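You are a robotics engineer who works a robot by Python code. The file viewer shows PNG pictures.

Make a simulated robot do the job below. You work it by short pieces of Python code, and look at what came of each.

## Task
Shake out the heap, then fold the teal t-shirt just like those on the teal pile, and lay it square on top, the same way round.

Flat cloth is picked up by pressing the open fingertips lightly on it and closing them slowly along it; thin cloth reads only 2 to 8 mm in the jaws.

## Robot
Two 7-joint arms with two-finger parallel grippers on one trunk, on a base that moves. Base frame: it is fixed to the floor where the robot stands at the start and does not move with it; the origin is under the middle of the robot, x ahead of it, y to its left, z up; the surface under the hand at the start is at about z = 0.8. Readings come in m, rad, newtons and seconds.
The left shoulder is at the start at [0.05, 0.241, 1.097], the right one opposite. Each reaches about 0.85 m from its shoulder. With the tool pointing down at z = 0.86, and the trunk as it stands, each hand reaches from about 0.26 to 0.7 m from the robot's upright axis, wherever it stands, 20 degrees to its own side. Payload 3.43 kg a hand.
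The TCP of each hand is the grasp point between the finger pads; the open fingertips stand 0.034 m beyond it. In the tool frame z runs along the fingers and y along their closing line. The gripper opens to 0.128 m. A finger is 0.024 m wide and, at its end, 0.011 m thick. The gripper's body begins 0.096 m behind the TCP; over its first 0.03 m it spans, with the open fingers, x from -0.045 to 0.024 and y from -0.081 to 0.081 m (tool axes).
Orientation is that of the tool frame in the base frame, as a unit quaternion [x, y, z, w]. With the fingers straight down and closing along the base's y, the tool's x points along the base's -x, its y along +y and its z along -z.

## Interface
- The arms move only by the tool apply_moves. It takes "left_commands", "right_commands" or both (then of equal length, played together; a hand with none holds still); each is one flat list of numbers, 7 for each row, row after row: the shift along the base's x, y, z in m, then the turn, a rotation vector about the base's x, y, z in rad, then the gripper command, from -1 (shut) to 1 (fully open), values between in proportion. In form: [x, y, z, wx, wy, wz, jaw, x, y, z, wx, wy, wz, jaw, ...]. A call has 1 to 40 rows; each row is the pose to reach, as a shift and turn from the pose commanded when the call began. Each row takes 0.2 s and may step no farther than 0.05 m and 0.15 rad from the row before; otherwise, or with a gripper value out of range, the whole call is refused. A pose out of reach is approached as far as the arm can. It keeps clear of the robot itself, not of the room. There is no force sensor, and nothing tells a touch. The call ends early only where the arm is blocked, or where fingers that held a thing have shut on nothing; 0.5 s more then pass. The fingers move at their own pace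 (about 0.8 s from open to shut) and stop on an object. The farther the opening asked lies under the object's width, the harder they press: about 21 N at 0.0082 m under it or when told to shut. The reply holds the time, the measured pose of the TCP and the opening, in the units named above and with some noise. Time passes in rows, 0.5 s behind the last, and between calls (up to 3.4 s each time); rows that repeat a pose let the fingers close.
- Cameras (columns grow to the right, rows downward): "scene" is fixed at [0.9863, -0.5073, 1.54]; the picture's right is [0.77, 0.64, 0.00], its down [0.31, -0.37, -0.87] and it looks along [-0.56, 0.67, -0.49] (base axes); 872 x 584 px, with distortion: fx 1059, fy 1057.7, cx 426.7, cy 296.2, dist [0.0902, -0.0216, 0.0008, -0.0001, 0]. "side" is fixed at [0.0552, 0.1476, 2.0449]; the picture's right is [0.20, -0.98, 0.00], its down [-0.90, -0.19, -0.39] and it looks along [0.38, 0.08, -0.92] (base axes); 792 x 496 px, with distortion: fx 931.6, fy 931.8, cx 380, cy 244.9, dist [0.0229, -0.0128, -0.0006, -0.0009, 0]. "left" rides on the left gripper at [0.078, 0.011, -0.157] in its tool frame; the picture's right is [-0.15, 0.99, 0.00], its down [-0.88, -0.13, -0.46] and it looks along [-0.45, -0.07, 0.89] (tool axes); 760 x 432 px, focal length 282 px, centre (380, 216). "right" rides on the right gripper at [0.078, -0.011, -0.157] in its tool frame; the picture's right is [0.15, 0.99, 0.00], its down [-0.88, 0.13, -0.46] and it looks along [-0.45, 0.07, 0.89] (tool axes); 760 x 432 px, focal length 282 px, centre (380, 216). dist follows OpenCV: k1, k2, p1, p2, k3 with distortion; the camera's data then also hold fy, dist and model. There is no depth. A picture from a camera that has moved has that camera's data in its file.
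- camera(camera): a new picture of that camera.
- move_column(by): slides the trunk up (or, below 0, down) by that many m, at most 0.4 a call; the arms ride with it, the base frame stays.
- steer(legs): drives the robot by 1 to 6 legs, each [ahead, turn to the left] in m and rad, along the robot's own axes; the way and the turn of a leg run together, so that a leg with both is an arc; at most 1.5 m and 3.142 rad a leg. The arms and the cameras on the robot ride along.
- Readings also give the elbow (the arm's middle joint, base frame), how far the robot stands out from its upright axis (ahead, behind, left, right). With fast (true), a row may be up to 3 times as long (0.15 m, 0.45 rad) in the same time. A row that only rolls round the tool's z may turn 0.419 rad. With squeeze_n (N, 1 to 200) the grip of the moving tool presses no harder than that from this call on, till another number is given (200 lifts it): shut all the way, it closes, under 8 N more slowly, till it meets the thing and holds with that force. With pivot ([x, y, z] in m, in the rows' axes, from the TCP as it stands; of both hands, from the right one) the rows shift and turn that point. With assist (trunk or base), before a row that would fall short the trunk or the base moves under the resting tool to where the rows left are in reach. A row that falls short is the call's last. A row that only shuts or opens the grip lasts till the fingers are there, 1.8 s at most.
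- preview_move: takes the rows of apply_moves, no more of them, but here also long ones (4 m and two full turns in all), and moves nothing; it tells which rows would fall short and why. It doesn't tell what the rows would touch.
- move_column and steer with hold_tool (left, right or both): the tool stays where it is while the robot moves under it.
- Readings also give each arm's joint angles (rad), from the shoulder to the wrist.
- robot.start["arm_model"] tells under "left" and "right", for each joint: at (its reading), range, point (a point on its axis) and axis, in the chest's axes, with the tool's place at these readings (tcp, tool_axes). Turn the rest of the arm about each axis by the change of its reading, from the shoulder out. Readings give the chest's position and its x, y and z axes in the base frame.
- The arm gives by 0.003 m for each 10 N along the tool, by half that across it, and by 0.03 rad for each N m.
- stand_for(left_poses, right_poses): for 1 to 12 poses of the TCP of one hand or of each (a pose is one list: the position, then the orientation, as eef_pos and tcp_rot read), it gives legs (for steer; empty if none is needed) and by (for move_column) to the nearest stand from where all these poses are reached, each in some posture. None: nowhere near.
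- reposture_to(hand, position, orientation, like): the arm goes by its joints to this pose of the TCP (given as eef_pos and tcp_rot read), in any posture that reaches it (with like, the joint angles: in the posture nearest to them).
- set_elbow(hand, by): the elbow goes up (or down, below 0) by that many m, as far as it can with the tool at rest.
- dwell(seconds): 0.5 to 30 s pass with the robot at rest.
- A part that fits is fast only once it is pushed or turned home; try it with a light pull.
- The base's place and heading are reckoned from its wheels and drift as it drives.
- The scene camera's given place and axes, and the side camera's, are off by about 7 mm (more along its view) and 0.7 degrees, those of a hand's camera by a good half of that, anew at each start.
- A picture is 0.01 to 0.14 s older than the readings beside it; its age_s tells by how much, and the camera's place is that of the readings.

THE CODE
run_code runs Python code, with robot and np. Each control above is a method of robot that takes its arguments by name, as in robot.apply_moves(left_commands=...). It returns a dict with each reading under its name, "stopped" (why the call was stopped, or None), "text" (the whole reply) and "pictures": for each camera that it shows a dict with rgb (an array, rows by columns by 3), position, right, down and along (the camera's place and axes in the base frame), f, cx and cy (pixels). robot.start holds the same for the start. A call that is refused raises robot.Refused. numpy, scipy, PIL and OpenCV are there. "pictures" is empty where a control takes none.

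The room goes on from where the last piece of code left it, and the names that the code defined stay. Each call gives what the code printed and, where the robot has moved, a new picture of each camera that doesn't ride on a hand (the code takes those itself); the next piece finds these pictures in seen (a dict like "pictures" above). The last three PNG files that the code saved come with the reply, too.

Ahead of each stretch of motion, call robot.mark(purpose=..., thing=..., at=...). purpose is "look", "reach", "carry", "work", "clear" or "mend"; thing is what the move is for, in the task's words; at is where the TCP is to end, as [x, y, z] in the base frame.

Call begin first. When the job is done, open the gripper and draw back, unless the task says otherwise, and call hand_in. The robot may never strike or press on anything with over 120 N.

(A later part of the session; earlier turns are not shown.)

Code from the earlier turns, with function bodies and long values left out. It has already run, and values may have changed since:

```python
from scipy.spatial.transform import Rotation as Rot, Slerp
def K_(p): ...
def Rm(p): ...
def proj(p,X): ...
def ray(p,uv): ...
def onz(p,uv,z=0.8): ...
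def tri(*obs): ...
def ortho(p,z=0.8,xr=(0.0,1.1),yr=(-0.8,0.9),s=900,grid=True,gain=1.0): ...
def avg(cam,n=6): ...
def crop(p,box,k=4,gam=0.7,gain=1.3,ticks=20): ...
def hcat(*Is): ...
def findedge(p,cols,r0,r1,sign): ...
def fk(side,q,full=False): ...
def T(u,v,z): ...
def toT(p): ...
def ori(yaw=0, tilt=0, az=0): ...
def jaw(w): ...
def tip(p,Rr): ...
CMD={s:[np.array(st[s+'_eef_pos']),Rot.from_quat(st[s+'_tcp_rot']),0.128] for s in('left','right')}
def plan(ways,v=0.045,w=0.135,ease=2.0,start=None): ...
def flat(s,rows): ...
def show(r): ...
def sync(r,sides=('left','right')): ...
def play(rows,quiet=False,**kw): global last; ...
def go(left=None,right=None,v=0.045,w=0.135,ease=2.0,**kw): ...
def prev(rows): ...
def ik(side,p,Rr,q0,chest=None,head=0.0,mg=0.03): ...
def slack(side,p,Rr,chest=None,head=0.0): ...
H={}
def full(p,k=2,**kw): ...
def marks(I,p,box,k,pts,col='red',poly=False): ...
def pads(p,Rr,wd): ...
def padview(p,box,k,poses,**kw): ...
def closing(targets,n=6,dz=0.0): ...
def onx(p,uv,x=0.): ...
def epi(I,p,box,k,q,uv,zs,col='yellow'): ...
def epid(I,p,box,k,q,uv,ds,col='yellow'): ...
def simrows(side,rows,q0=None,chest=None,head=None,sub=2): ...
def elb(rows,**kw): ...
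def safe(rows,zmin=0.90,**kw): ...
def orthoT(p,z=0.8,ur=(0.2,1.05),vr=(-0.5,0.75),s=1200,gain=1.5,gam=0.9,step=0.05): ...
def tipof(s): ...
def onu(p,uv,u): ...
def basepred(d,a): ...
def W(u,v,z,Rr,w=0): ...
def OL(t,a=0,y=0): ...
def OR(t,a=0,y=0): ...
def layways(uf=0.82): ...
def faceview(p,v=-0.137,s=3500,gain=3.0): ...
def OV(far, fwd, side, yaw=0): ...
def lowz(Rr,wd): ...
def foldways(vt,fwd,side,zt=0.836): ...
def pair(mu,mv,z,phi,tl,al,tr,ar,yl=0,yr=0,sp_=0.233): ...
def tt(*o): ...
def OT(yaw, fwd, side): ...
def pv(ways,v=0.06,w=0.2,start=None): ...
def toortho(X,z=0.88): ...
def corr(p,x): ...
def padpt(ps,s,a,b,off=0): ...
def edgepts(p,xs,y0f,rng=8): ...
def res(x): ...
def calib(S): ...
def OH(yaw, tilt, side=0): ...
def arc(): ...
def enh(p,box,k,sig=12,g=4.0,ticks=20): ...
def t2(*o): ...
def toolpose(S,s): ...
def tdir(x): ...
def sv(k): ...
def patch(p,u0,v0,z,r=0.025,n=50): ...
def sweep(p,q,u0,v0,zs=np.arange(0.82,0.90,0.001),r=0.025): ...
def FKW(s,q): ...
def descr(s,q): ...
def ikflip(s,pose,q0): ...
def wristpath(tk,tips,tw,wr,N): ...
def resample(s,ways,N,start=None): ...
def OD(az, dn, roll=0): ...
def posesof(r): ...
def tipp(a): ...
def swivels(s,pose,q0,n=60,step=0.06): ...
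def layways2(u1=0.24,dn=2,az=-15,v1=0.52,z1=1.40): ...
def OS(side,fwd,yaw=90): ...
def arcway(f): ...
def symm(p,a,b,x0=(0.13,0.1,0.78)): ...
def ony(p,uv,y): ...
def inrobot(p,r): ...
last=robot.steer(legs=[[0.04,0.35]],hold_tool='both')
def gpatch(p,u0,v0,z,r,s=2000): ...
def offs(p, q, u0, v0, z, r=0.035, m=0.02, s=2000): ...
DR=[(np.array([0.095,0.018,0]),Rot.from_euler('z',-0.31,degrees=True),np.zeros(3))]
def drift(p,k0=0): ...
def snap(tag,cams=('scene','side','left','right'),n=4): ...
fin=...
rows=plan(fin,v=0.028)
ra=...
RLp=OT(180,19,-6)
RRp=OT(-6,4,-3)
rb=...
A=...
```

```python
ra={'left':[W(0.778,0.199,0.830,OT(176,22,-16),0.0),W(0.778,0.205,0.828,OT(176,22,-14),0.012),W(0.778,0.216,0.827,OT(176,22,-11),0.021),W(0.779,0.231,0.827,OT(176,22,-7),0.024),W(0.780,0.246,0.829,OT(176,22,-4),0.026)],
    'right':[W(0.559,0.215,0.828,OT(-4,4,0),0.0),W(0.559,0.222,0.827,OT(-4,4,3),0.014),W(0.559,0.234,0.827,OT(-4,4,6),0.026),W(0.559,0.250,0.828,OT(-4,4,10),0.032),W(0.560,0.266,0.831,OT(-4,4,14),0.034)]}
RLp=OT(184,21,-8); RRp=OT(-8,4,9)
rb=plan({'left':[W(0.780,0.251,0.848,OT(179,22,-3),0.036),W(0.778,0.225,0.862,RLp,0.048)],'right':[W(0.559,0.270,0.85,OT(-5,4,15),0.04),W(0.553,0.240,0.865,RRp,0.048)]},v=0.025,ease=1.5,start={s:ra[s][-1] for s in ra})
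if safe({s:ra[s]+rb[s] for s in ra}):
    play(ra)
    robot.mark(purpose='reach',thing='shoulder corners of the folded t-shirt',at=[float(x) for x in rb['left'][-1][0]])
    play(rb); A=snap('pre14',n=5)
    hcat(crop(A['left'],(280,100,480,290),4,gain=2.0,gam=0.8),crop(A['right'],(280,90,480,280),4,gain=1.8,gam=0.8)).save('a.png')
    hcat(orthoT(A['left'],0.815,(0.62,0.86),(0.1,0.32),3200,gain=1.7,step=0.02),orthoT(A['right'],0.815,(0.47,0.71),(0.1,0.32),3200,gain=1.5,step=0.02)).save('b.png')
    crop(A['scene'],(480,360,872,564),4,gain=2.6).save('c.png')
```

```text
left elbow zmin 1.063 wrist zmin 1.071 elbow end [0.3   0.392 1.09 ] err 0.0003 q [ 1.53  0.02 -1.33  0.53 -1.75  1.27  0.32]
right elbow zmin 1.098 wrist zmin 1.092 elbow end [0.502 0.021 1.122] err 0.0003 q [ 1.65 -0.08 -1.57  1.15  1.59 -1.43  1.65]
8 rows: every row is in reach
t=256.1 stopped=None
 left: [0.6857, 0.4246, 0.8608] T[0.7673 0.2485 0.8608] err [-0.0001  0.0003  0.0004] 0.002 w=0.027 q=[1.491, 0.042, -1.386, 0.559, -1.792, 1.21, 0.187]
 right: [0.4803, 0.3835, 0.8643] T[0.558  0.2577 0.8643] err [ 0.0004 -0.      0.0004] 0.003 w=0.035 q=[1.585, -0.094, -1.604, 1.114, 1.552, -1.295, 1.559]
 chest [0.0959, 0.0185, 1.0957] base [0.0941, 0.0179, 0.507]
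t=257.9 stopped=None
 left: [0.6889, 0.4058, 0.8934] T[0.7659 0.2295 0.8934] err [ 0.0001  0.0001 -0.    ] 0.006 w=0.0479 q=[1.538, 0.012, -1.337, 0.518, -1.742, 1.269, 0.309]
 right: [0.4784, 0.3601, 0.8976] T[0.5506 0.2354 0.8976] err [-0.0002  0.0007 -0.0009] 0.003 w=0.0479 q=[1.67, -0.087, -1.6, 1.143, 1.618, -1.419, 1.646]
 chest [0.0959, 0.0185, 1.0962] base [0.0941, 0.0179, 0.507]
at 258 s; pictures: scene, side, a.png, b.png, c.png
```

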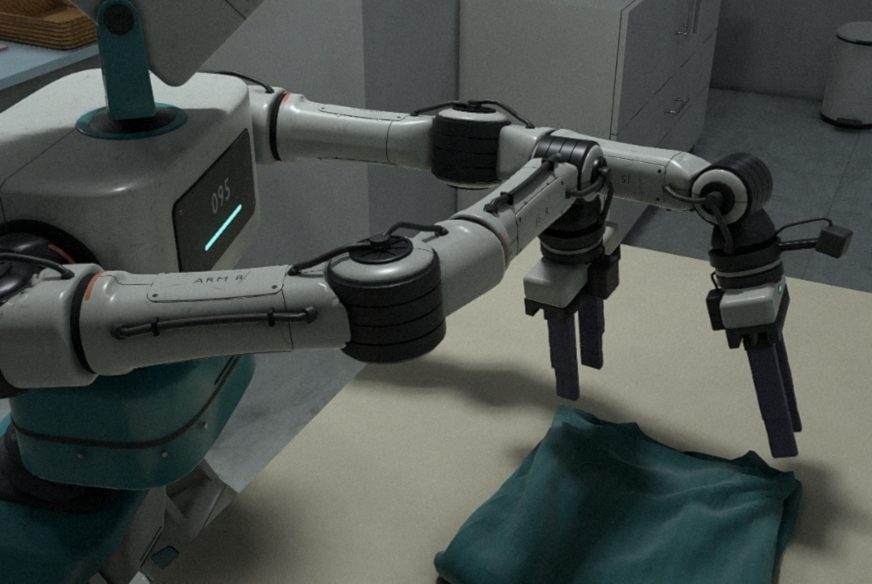

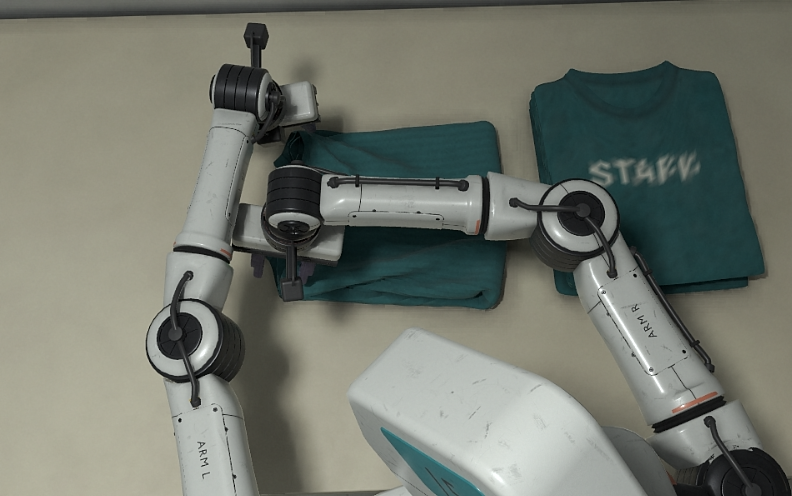

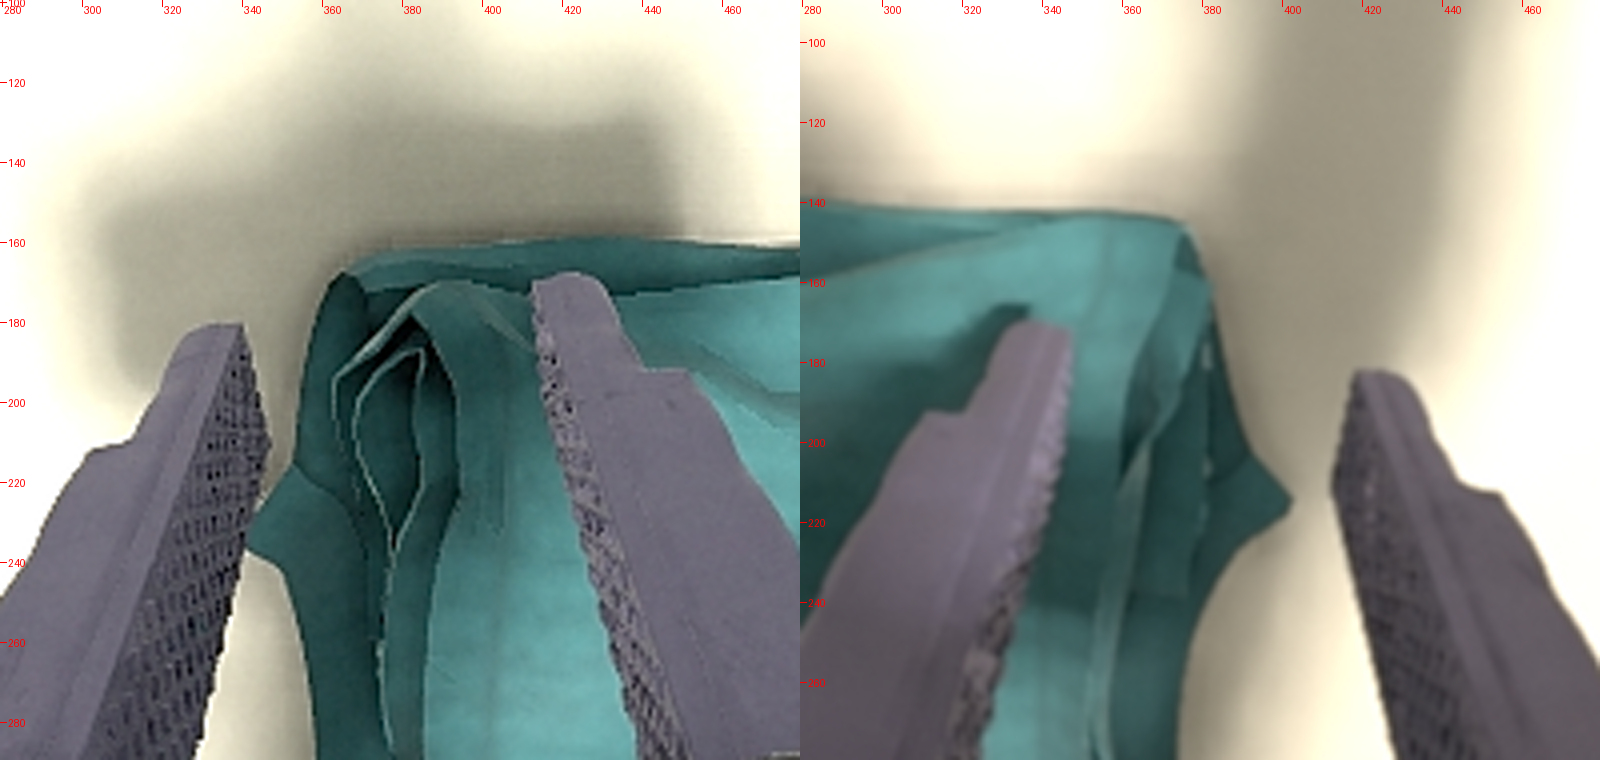

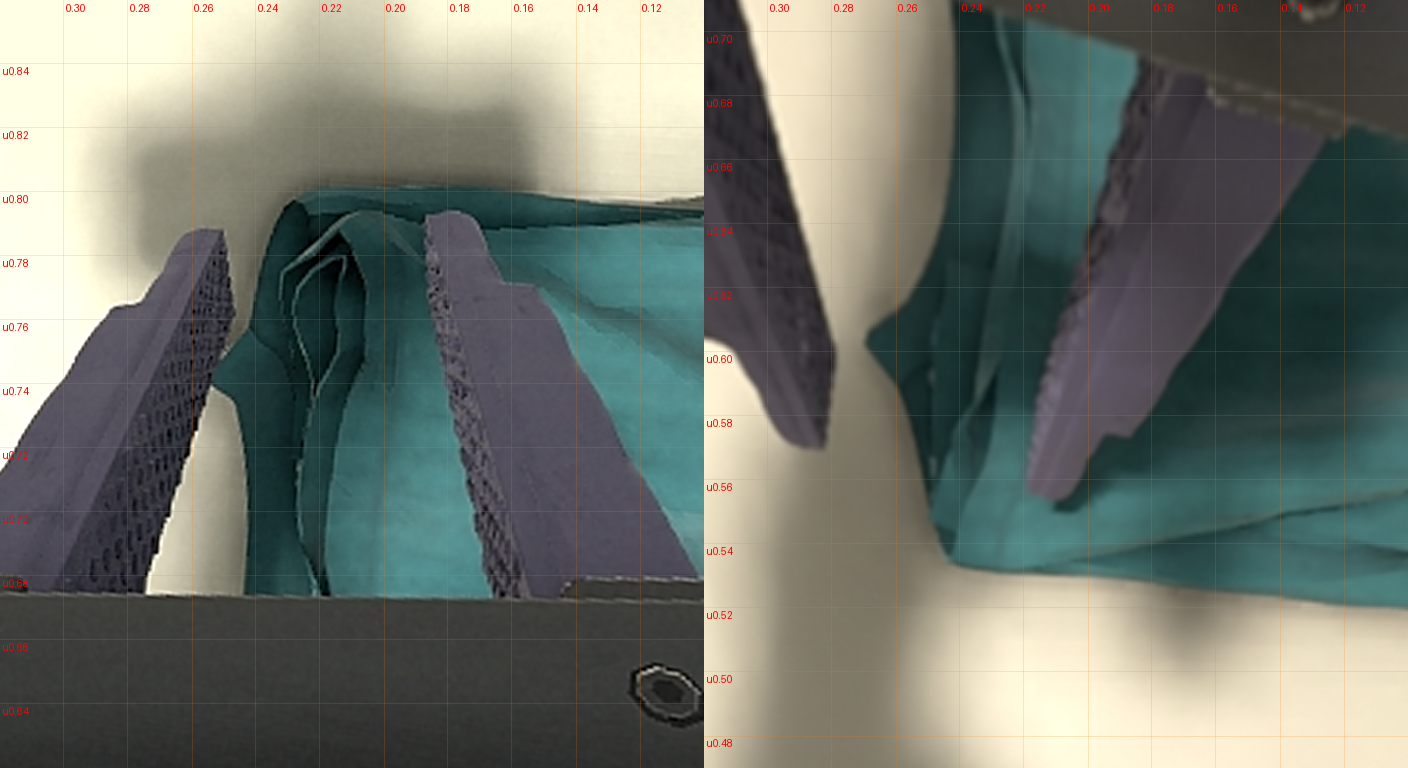

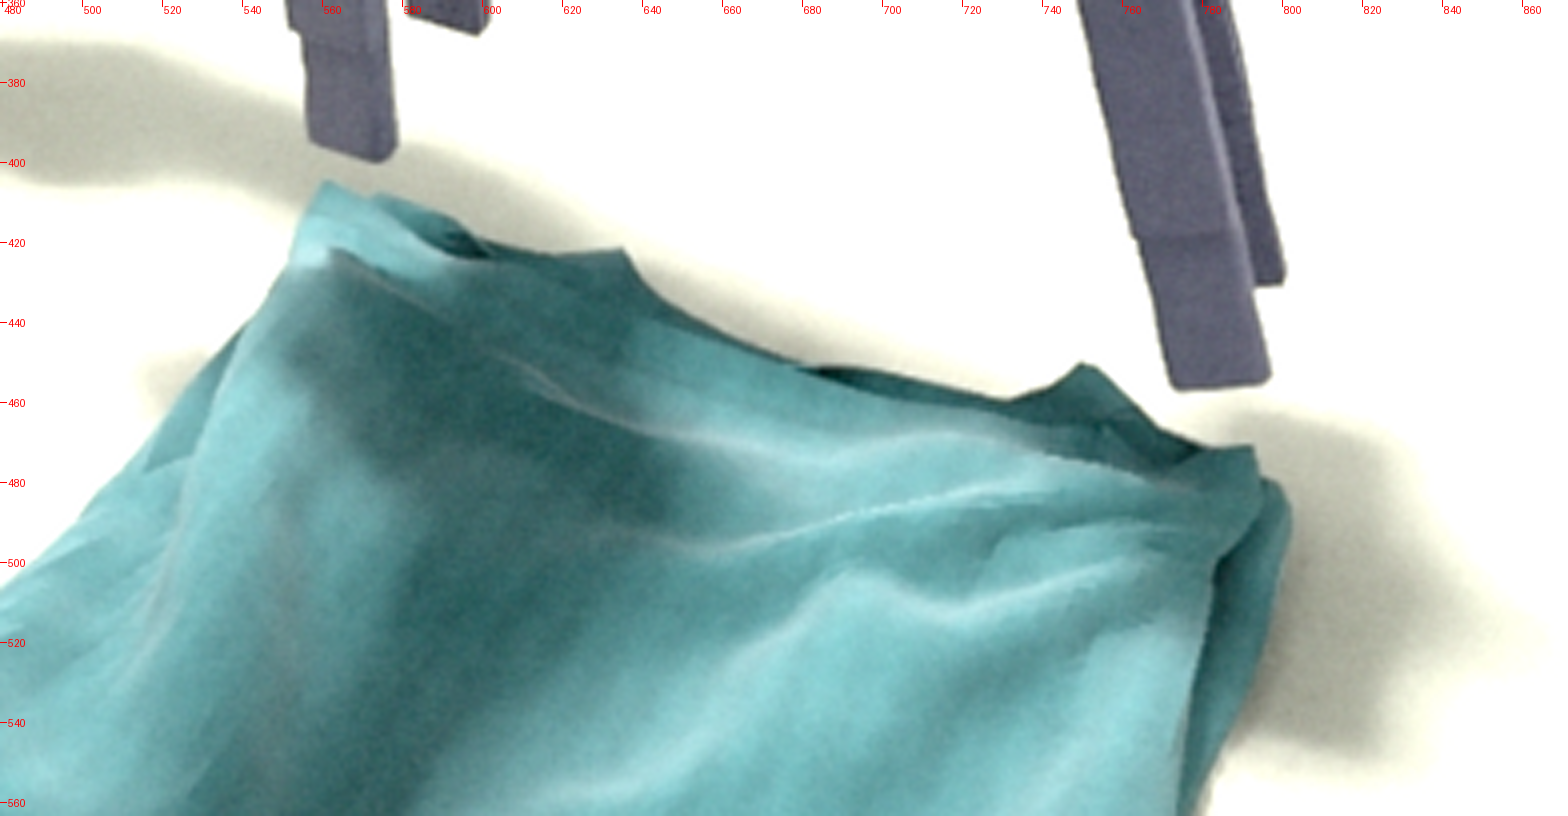

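```python
RLp=OT(175,20.5,-8); RRp=OT(-1,4,-7)
zl_,zr_=0.7995-lowz(RLp,0.05),0.7996-lowz(RRp,0.047)
gL=W(0.7805,0.2195,zl_,RLp,0.05); gR=W(0.551,0.2345,zr_,RRp,0.047)
print(np.round([[toT(c) for c in q] for q in pads(*gL)],4)); print(np.round([[toT(c) for c in q] for q in pads(*gR)],4))
hcat(padview(A['left'],(310,130,460,250),5,[gL],gain=2.0),padview(A['right'],(300,110,450,230),5,[gR],gain=1.8)).save('a.png')
r1=plan({'left':[W(0.7805,0.2195,0.832,RLp,0.05),gL],'right':[W(0.552,0.238,0.855,OT(-4,4,9),0.047),W(0.551,0.237,0.85,OT(-1,4,9),0.047)]},v=0.022)
c1=[[gL[0]+T(-0.001,-0.015,-0.003)*(i+1)/6,RLp,0.05*(1-(i+1)/6)] for i in range(6)]
r1['left']+=c1; r1['right']+=[r1['right'][-1]]*6
tl=toT(tipp(c1[-1])); print(tl)
r2=plan({'left':[W(tl[0],tl[1],0.812,OT(175,21,-18)),W(tl[0],tl[1],0.815,OT(175,21,-26)),W(tl[0],tl[1],0.815,OT(175,21,-26))],'right':[W(0.551,0.236,0.845,OT(-1,4,1),0.047),W(0.551,0.2345,0.83,RRp,0.047),gR]},v=0.022,start={s:r1[s][-1] for s in r1})
print(safe({s:r1[s]+r2[s] for s in r1}))
```

```text
[[[0.7713 0.2447 0.8007]
  [0.7937 0.2438 0.8093]
  [0.7946 0.2547 0.8081]
  [0.7722 0.2556 0.7995]]

 [[0.7673 0.1952 0.8061]
  [0.7897 0.1943 0.8147]
  [0.7888 0.1834 0.8159]
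  [0.7664 0.1843 0.8073]]]
[[[0.5626 0.2111 0.8083]
  [0.5386 0.2113 0.8066]
  [0.5384 0.2004 0.8079]
  [0.5624 0.2002 0.8096]]

 [[0.5634 0.2577 0.8026]
  [0.5394 0.2579 0.8009]
  [0.5396 0.2688 0.7996]
  [0.5636 0.2686 0.8013]]]
[0.7795 0.2045 0.8047]
left elbow zmin 1.054 wrist zmin 1.042 elbow end [0.297 0.393 1.054] err 0.0003 q [ 1.41  0.02 -1.17  0.36 -1.56  1.17 -0.05]
right elbow zmin 1.081 wrist zmin 1.072 elbow end [0.441 0.082 1.081] err 0.0037 q [ 1.52 -0.36 -1.57  0.73  1.43 -1.64  1.37]
15 rows: right hand would fall short: row 13, 14, 15 (row 13: the arm would meet the other arm; short by 0.008 m and 0.07 rad; no clear posture reaches the last pose from here; it does with the base 0.2 m ahead and 0.0 to the left; it does with the tool turned by [0.262, 0.052, 0.017] rad about the base axes; with assist the robot looks for a place from which the rows are in reach)
False
at 258 s; pictures: scene, side, a.png
```

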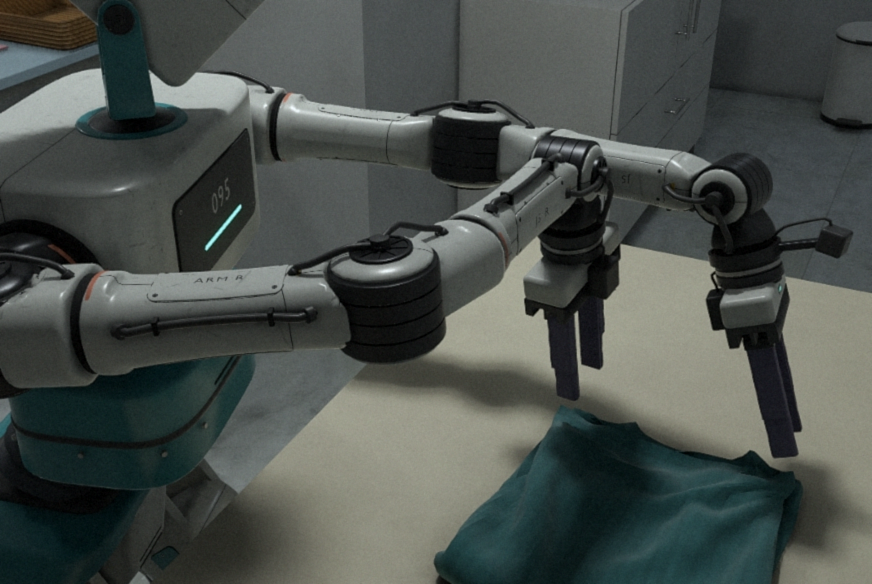

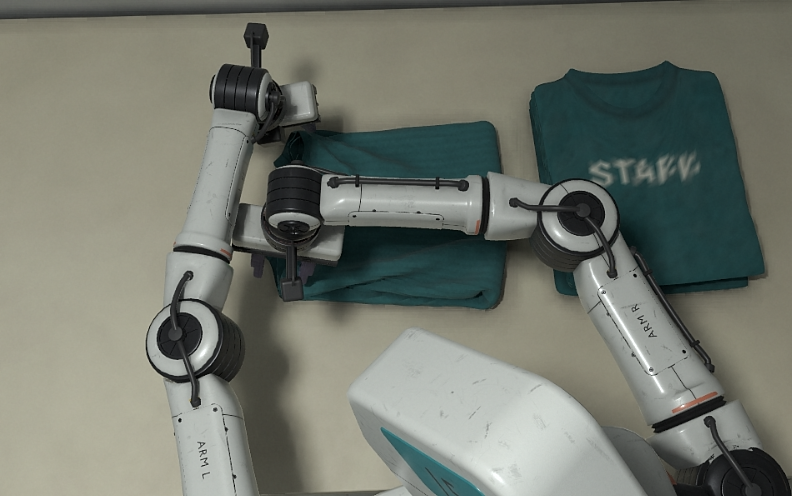

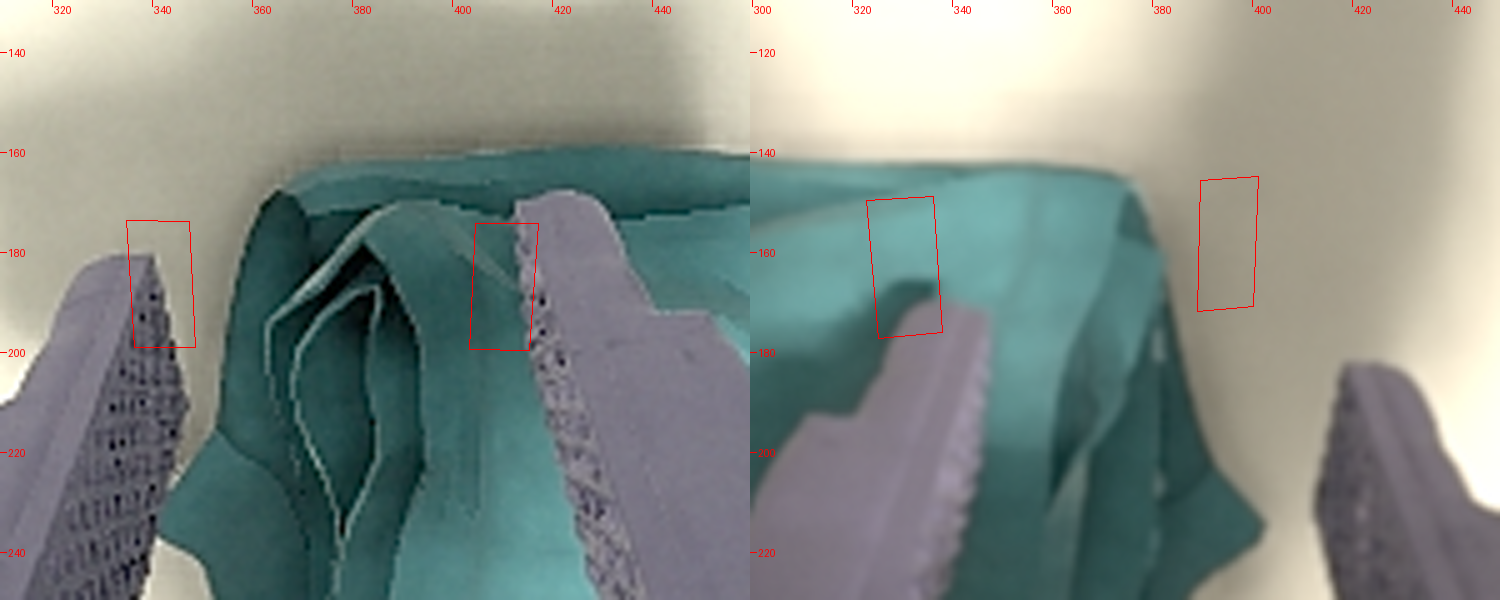

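```python
st={s:r1[s][-1] for s in r1}
def trial(lf,ls,rf,rs):
    Rr_=OT(-1,rf,rs); g=W(0.551,0.2335,0.7996-lowz(Rr_,0.046),Rr_,0.046); RL_=OT(175,lf,ls)
    r2=plan({'left':[W(tl[0],tl[1],0.813,OT(175,(21+lf)/2,ls*0.75)),W(tl[0],tl[1],0.817,RL_),W(tl[0],tl[1],0.817,RL_)],'right':[W(0.551,0.236,0.845,OT(-1,(4+rf)/2,3),0.046),W(0.551,0.2335,0.83,Rr_,0.046),g]},v=0.022,start=st)
    rr={s:r1[s]+r2[s] for s in r1}
    t=robot.preview_move(**{s+'_commands':flat(s,x) for s,x in rr.items()})['text']
    return r2,g,t
for lf,ls in[(21,-32),(27,-26),(27,-33),(33,-26)]:
    for rf,rs in[(4,-4),(8,-7),(12,-7)]:
        print(lf,ls,rf,rs,trial(lf,ls,rf,rs)[2][:130])
```

```text
21 -32 4 -4 every row is in reach
21 -32 8 -7 right hand would fall short: row 15, 16 (row 15: the arm would meet the robot's body; short by 0.018 m and 0.052 rad; no clear pos
21 -32 12 -7 right hand would fall short: row 15 (row 15: the arm would meet the robot's body; short by 0.017 m and 0.035 rad; no clear posture
27 -26 4 -4 every row is in reach
27 -26 8 -7 right hand would fall short: row 14, 15 (row 14: the arm would meet the robot's body; short by 0.017 m and 0.052 rad; no clear pos
27 -26 12 -7 right hand would fall short: row 15, 16 (row 15: the arm would meet the robot's body; short by 0.018 m and 0.035 rad; no clear pos
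27 -33 4 -4 every row is in reach
27 -33 8 -7 right hand would fall short: row 15, 16 (row 15: the arm would meet the robot's body; short by 0.018 m and 0.035 rad; no clear pos
27 -33 12 -7 right hand would fall short: row 15, 16 (row 15: the arm would meet the robot's body; short by 0.015 m and 0.035 rad; no clear pos
33 -26 4 -4 every row is in reach
33 -26 8 -7 right hand would fall short: row 15, 16 (row 15: the arm would meet the robot's body; short by 0.019 m and 0.035 rad; no clear pos
33 -26 12 -7 right hand would fall short: row 15, 16 (row 15: the arm would meet the robot's body; short by 0.018 m and 0.035 rad; no clear pos
at 258 s; pictures: scene, side
```

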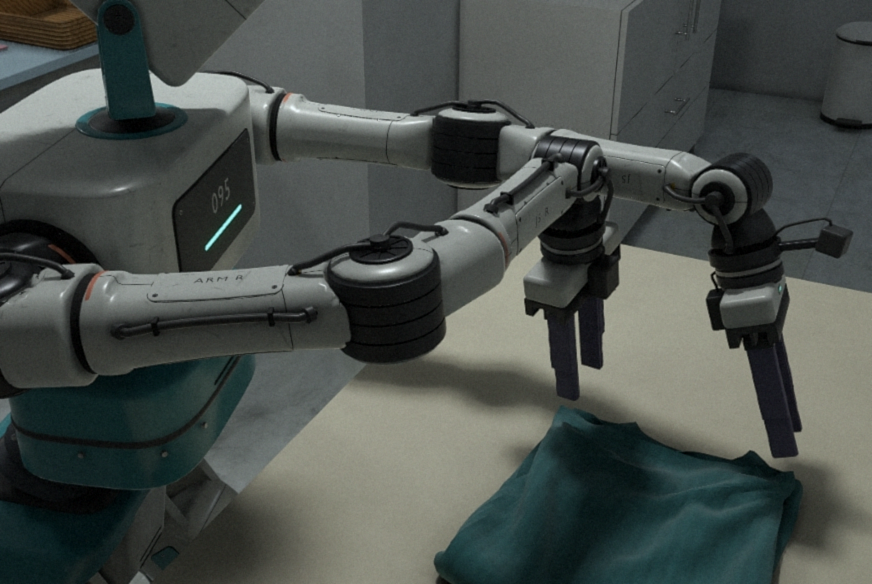

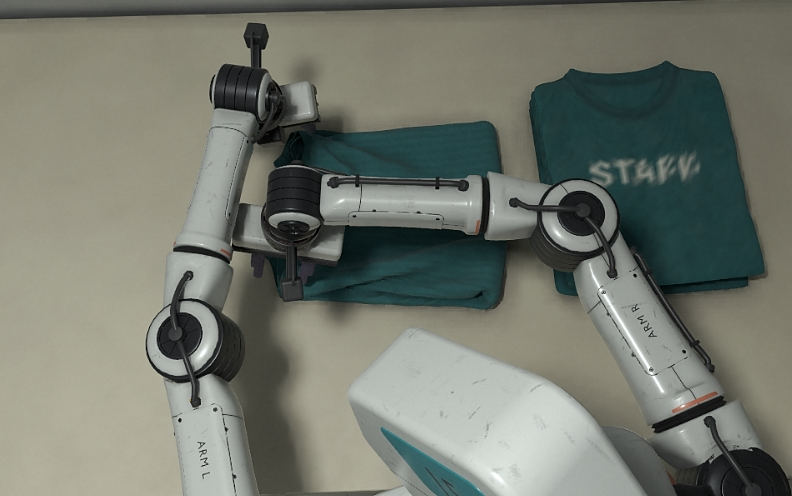

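```python
print(trial(23,-24,4,-4)[2][:100],trial(24,-26,4,-4.7)[2][:100])
n0=len(r1['left'])-6
play({s:r1[s][:n0] for s in r1})
B=snap('g14a',cams=('left','scene'),n=3)
play({s:r1[s][n0:] for s in r1})
A=snap('g14',n=4)
hcat(crop(B['left'],(300,130,460,270),5,gain=2.6,gam=0.8),crop(A['left'],(300,130,460,270),5,gain=2.6,gam=0.8)).save('a.png')
crop(A['scene'],(680,420,840,560),7,gain=3.2).save('b.png')
```

```text
every row is in reach right hand would fall short: row 14, 15 (row 14: the arm would meet the robot's body; short by 0.01 
t=260.8 stopped=None
 left: [0.6933, 0.4013, 0.8416] T[0.7691 0.2241 0.8416] err [0.0005 0.0003 0.0024] 0.005 w=0.0498 q=[1.581, -0.054, -1.929, 0.412, -1.161, 1.061, 0.086]
 right: [0.477, 0.3563, 0.8833] T[0.5483 0.232  0.8833] err [-0.0004  0.0003 -0.0002] 0.002 w=0.0479 q=[1.646, -0.07, -1.616, 1.178, 1.599, -1.391, 1.541]
 chest [0.0956, 0.0183, 1.0967] base [0.0941, 0.0179, 0.507]
t=262.9 stopped=None
 left: [0.6962, 0.3872, 0.8424] T[0.7685 0.2097 0.8424] err [0.0007 0.001  0.0062] 0.013 w=0.008 q=[1.588, -0.056, -1.932, 0.454, -1.168, 1.04, 0.133]
 right: [0.4771, 0.3564, 0.883] T[0.5484 0.2321 0.883 ] err [-0.0003  0.0004 -0.0005] 0.002 w=0.0479 q=[1.646, -0.07, -1.616, 1.176, 1.597, -1.391, 1.539]
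 chest [0.0952, 0.0181, 1.0967] base [0.0941, 0.0179, 0.507]
at 263 s; pictures: scene, side, a.png, b.png
```

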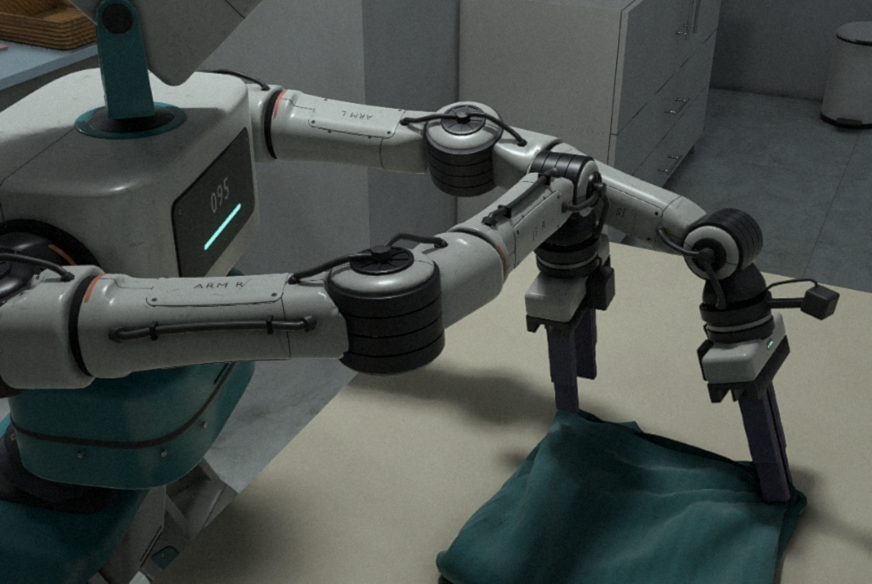

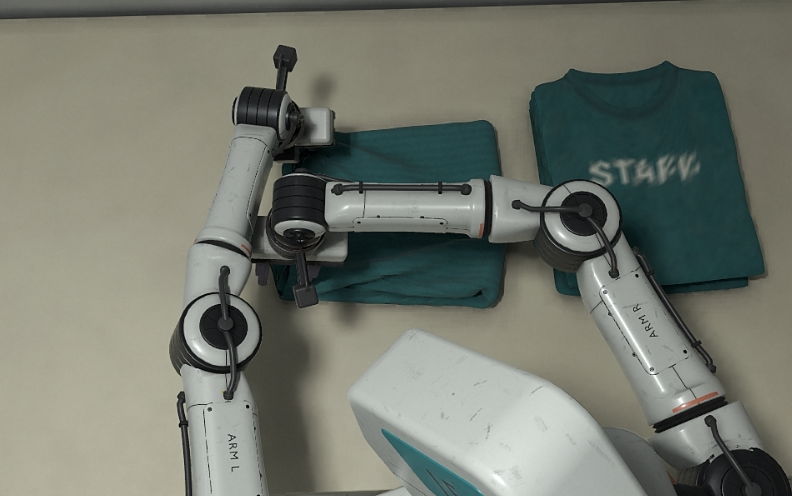

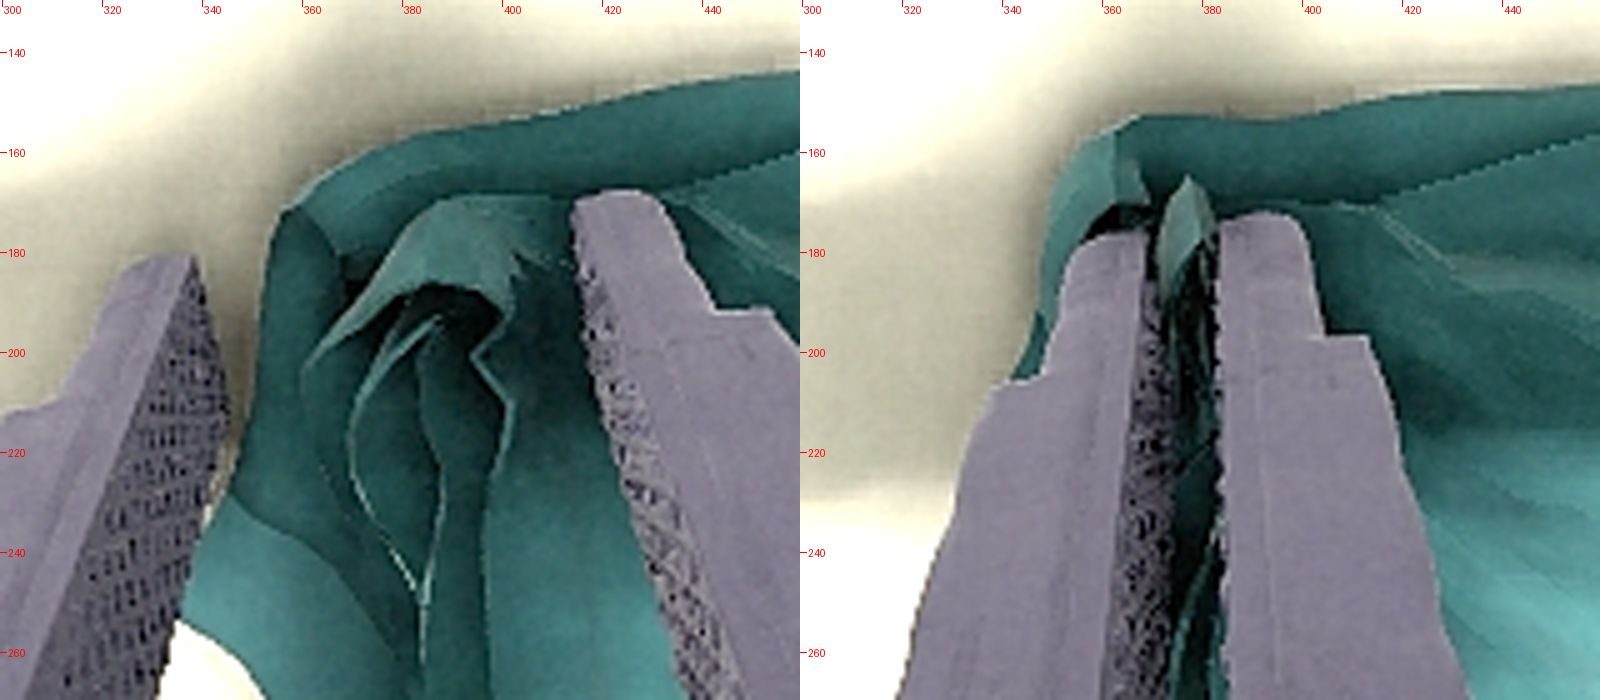

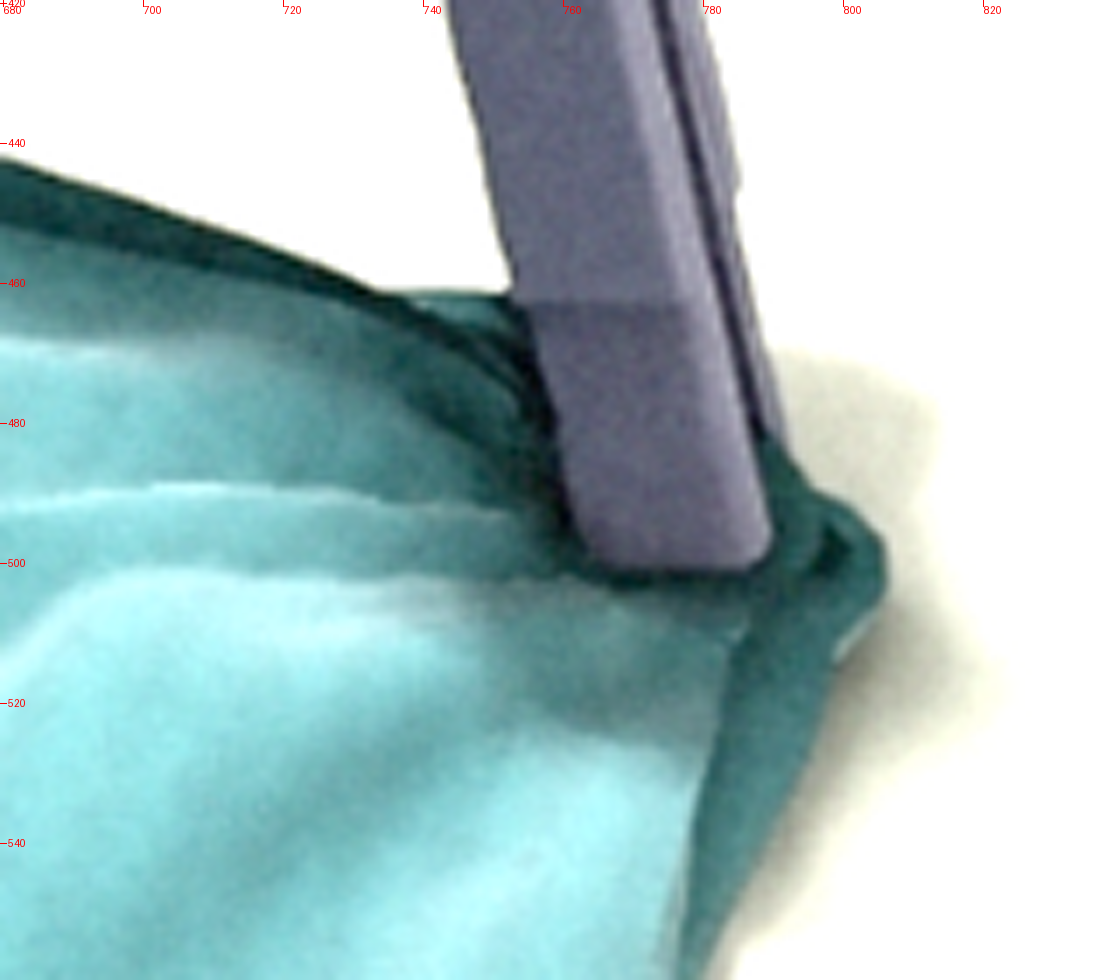

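```python
rows=plan({'left':[W(0.779,0.203,0.826,OT(175,22,-14)),W(0.778,0.200,0.842,OT(175,23,-24))]},v=0.015,ease=1)
rows['right']=[CMD['right']]*len(rows['left'])
if safe(rows):
    play(rows); A=snap('g14b',n=5)
    hcat(crop(A['left'],(290,110,470,280),5,gain=2.6,gam=0.8),crop(A['scene'],(700,410,830,550),6,gain=3.2)).save('a.png')
    full(A['right'],2,gain=1.6).save('b.png')
```

```text
left elbow zmin 1.097 wrist zmin 1.065 elbow end [0.284 0.421 1.097] err 0.0003 q [ 1.59  0.12 -1.79  0.6  -1.03  1.    0.08]
right elbow zmin 1.119 wrist zmin 1.116 elbow end [0.504 0.017 1.119] err 0.0002 q [ 1.65 -0.07 -1.62  1.17  1.6  -1.39  1.54]
3 rows: every row is in reach
t=264.1 stopped=None
 left: [0.6919, 0.3911, 0.8716] T[0.7653 0.2145 0.8716] err [0.0001 0.0019 0.001 ] 0.002 w=0.0046 q=[1.585, 0.126, -1.777, 0.597, -1.038, 1.002, 0.072]
 right: [0.4778, 0.3566, 0.8828] T[0.5492 0.2321 0.8828] err [ 0.0004  0.0006 -0.0007] 0.002 w=0.0479 q=[1.646, -0.07, -1.616, 1.176, 1.597, -1.391, 1.539]
 chest [0.0959, 0.0185, 1.0966] base [0.0941, 0.0178, 0.507]
at 264 s; pictures: scene, side, a.png, b.png
```

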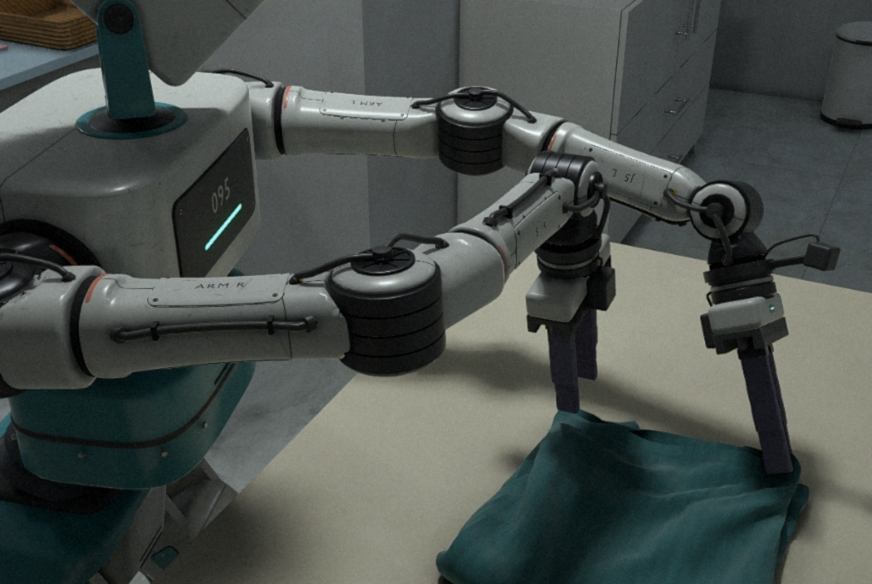

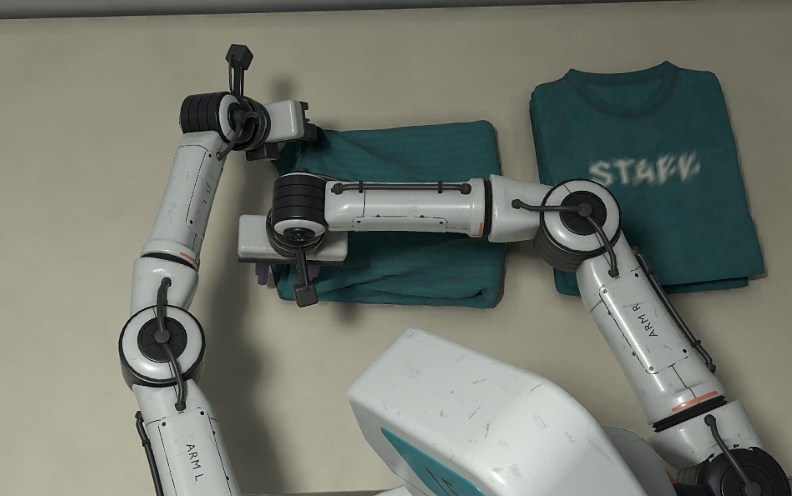

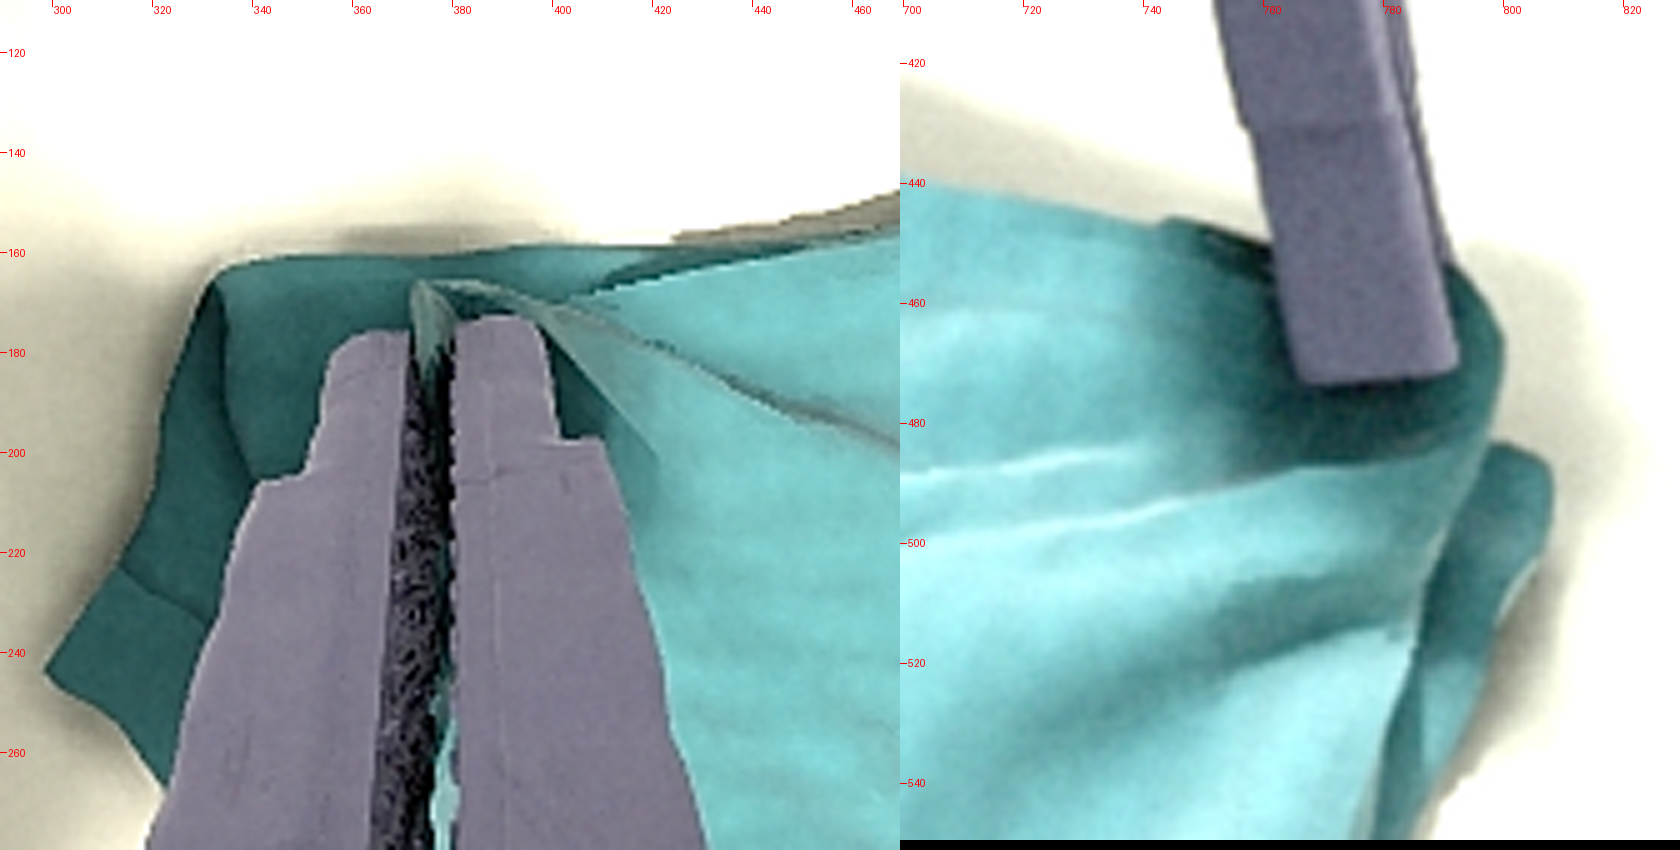

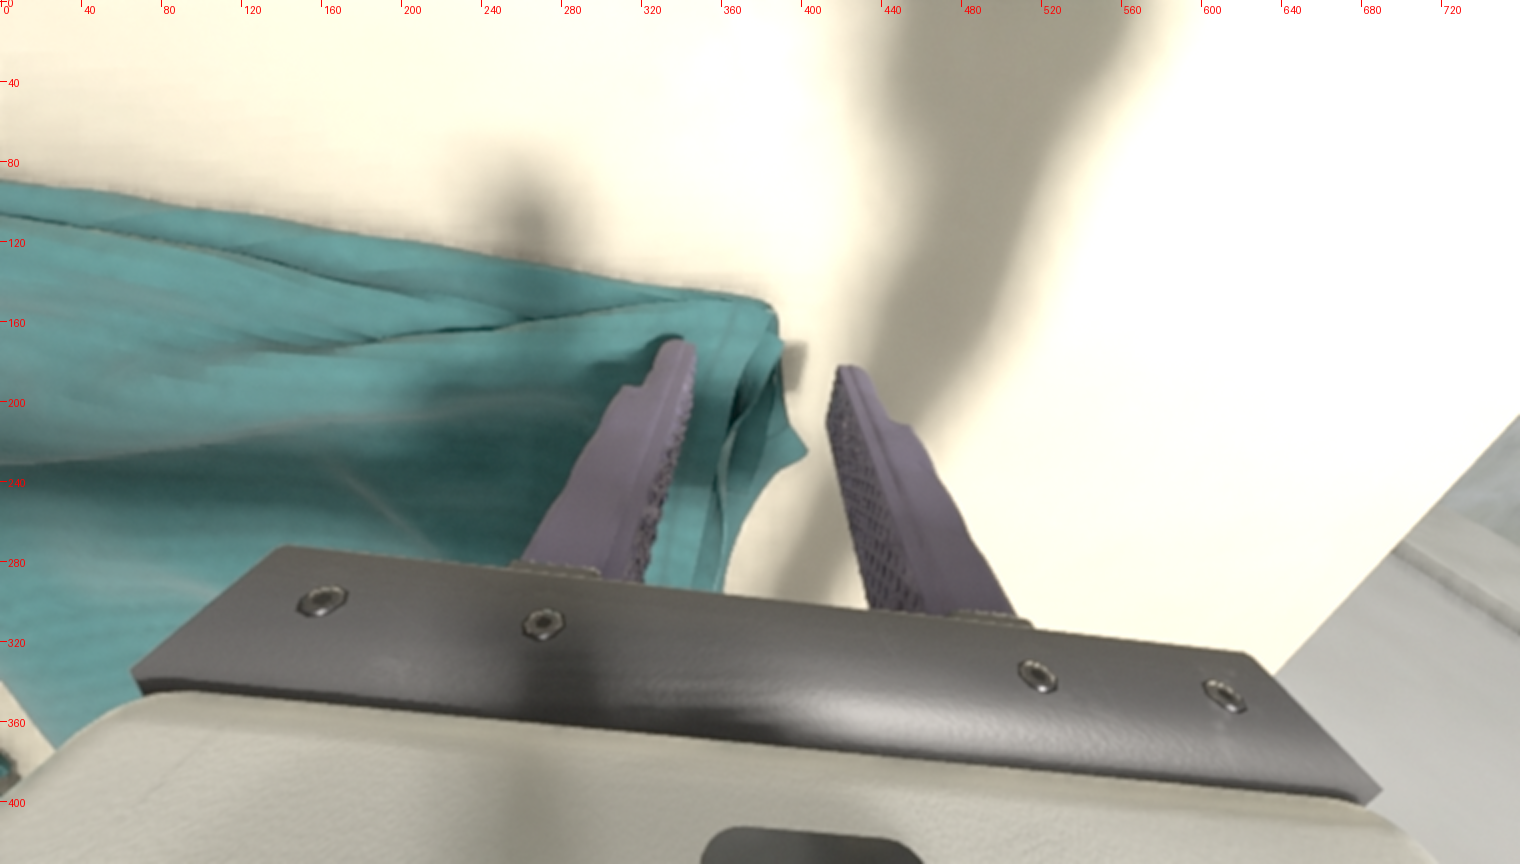

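```python
print('shoulder corner',tt(('left',(332,164)),('scene',(803,486))),[toT(onz(A['left'],uv,z)).tolist() for uv,z in [((332,164),0.812),((322,190),0.804),((314,223),0.804),((298,244),0.804)]])
print('hem corner',tt(('left',(374,166)),('scene',(799,466))))
hcat(orthoT(A['left'],0.808,(0.68,0.86),(0.12,0.30),4000,gain=2.0,step=0.02),orthoT(A['right'],0.812,(0.49,0.67),(0.12,0.30),4000,gain=1.6,step=0.02)).save('a.png')
```

```text
shoulder corner ([0.806, 0.2224, 0.813], [0.9, 0.7]) [[0.8068, 0.2223, 0.812], [0.7892, 0.2332, 0.804], [0.765, 0.2451, 0.804], [0.752, 0.2604, 0.804]]
hem corner ([0.7967, 0.2026, 0.8509], [2.6, 1.9])
at 264 s; pictures: a.png
```

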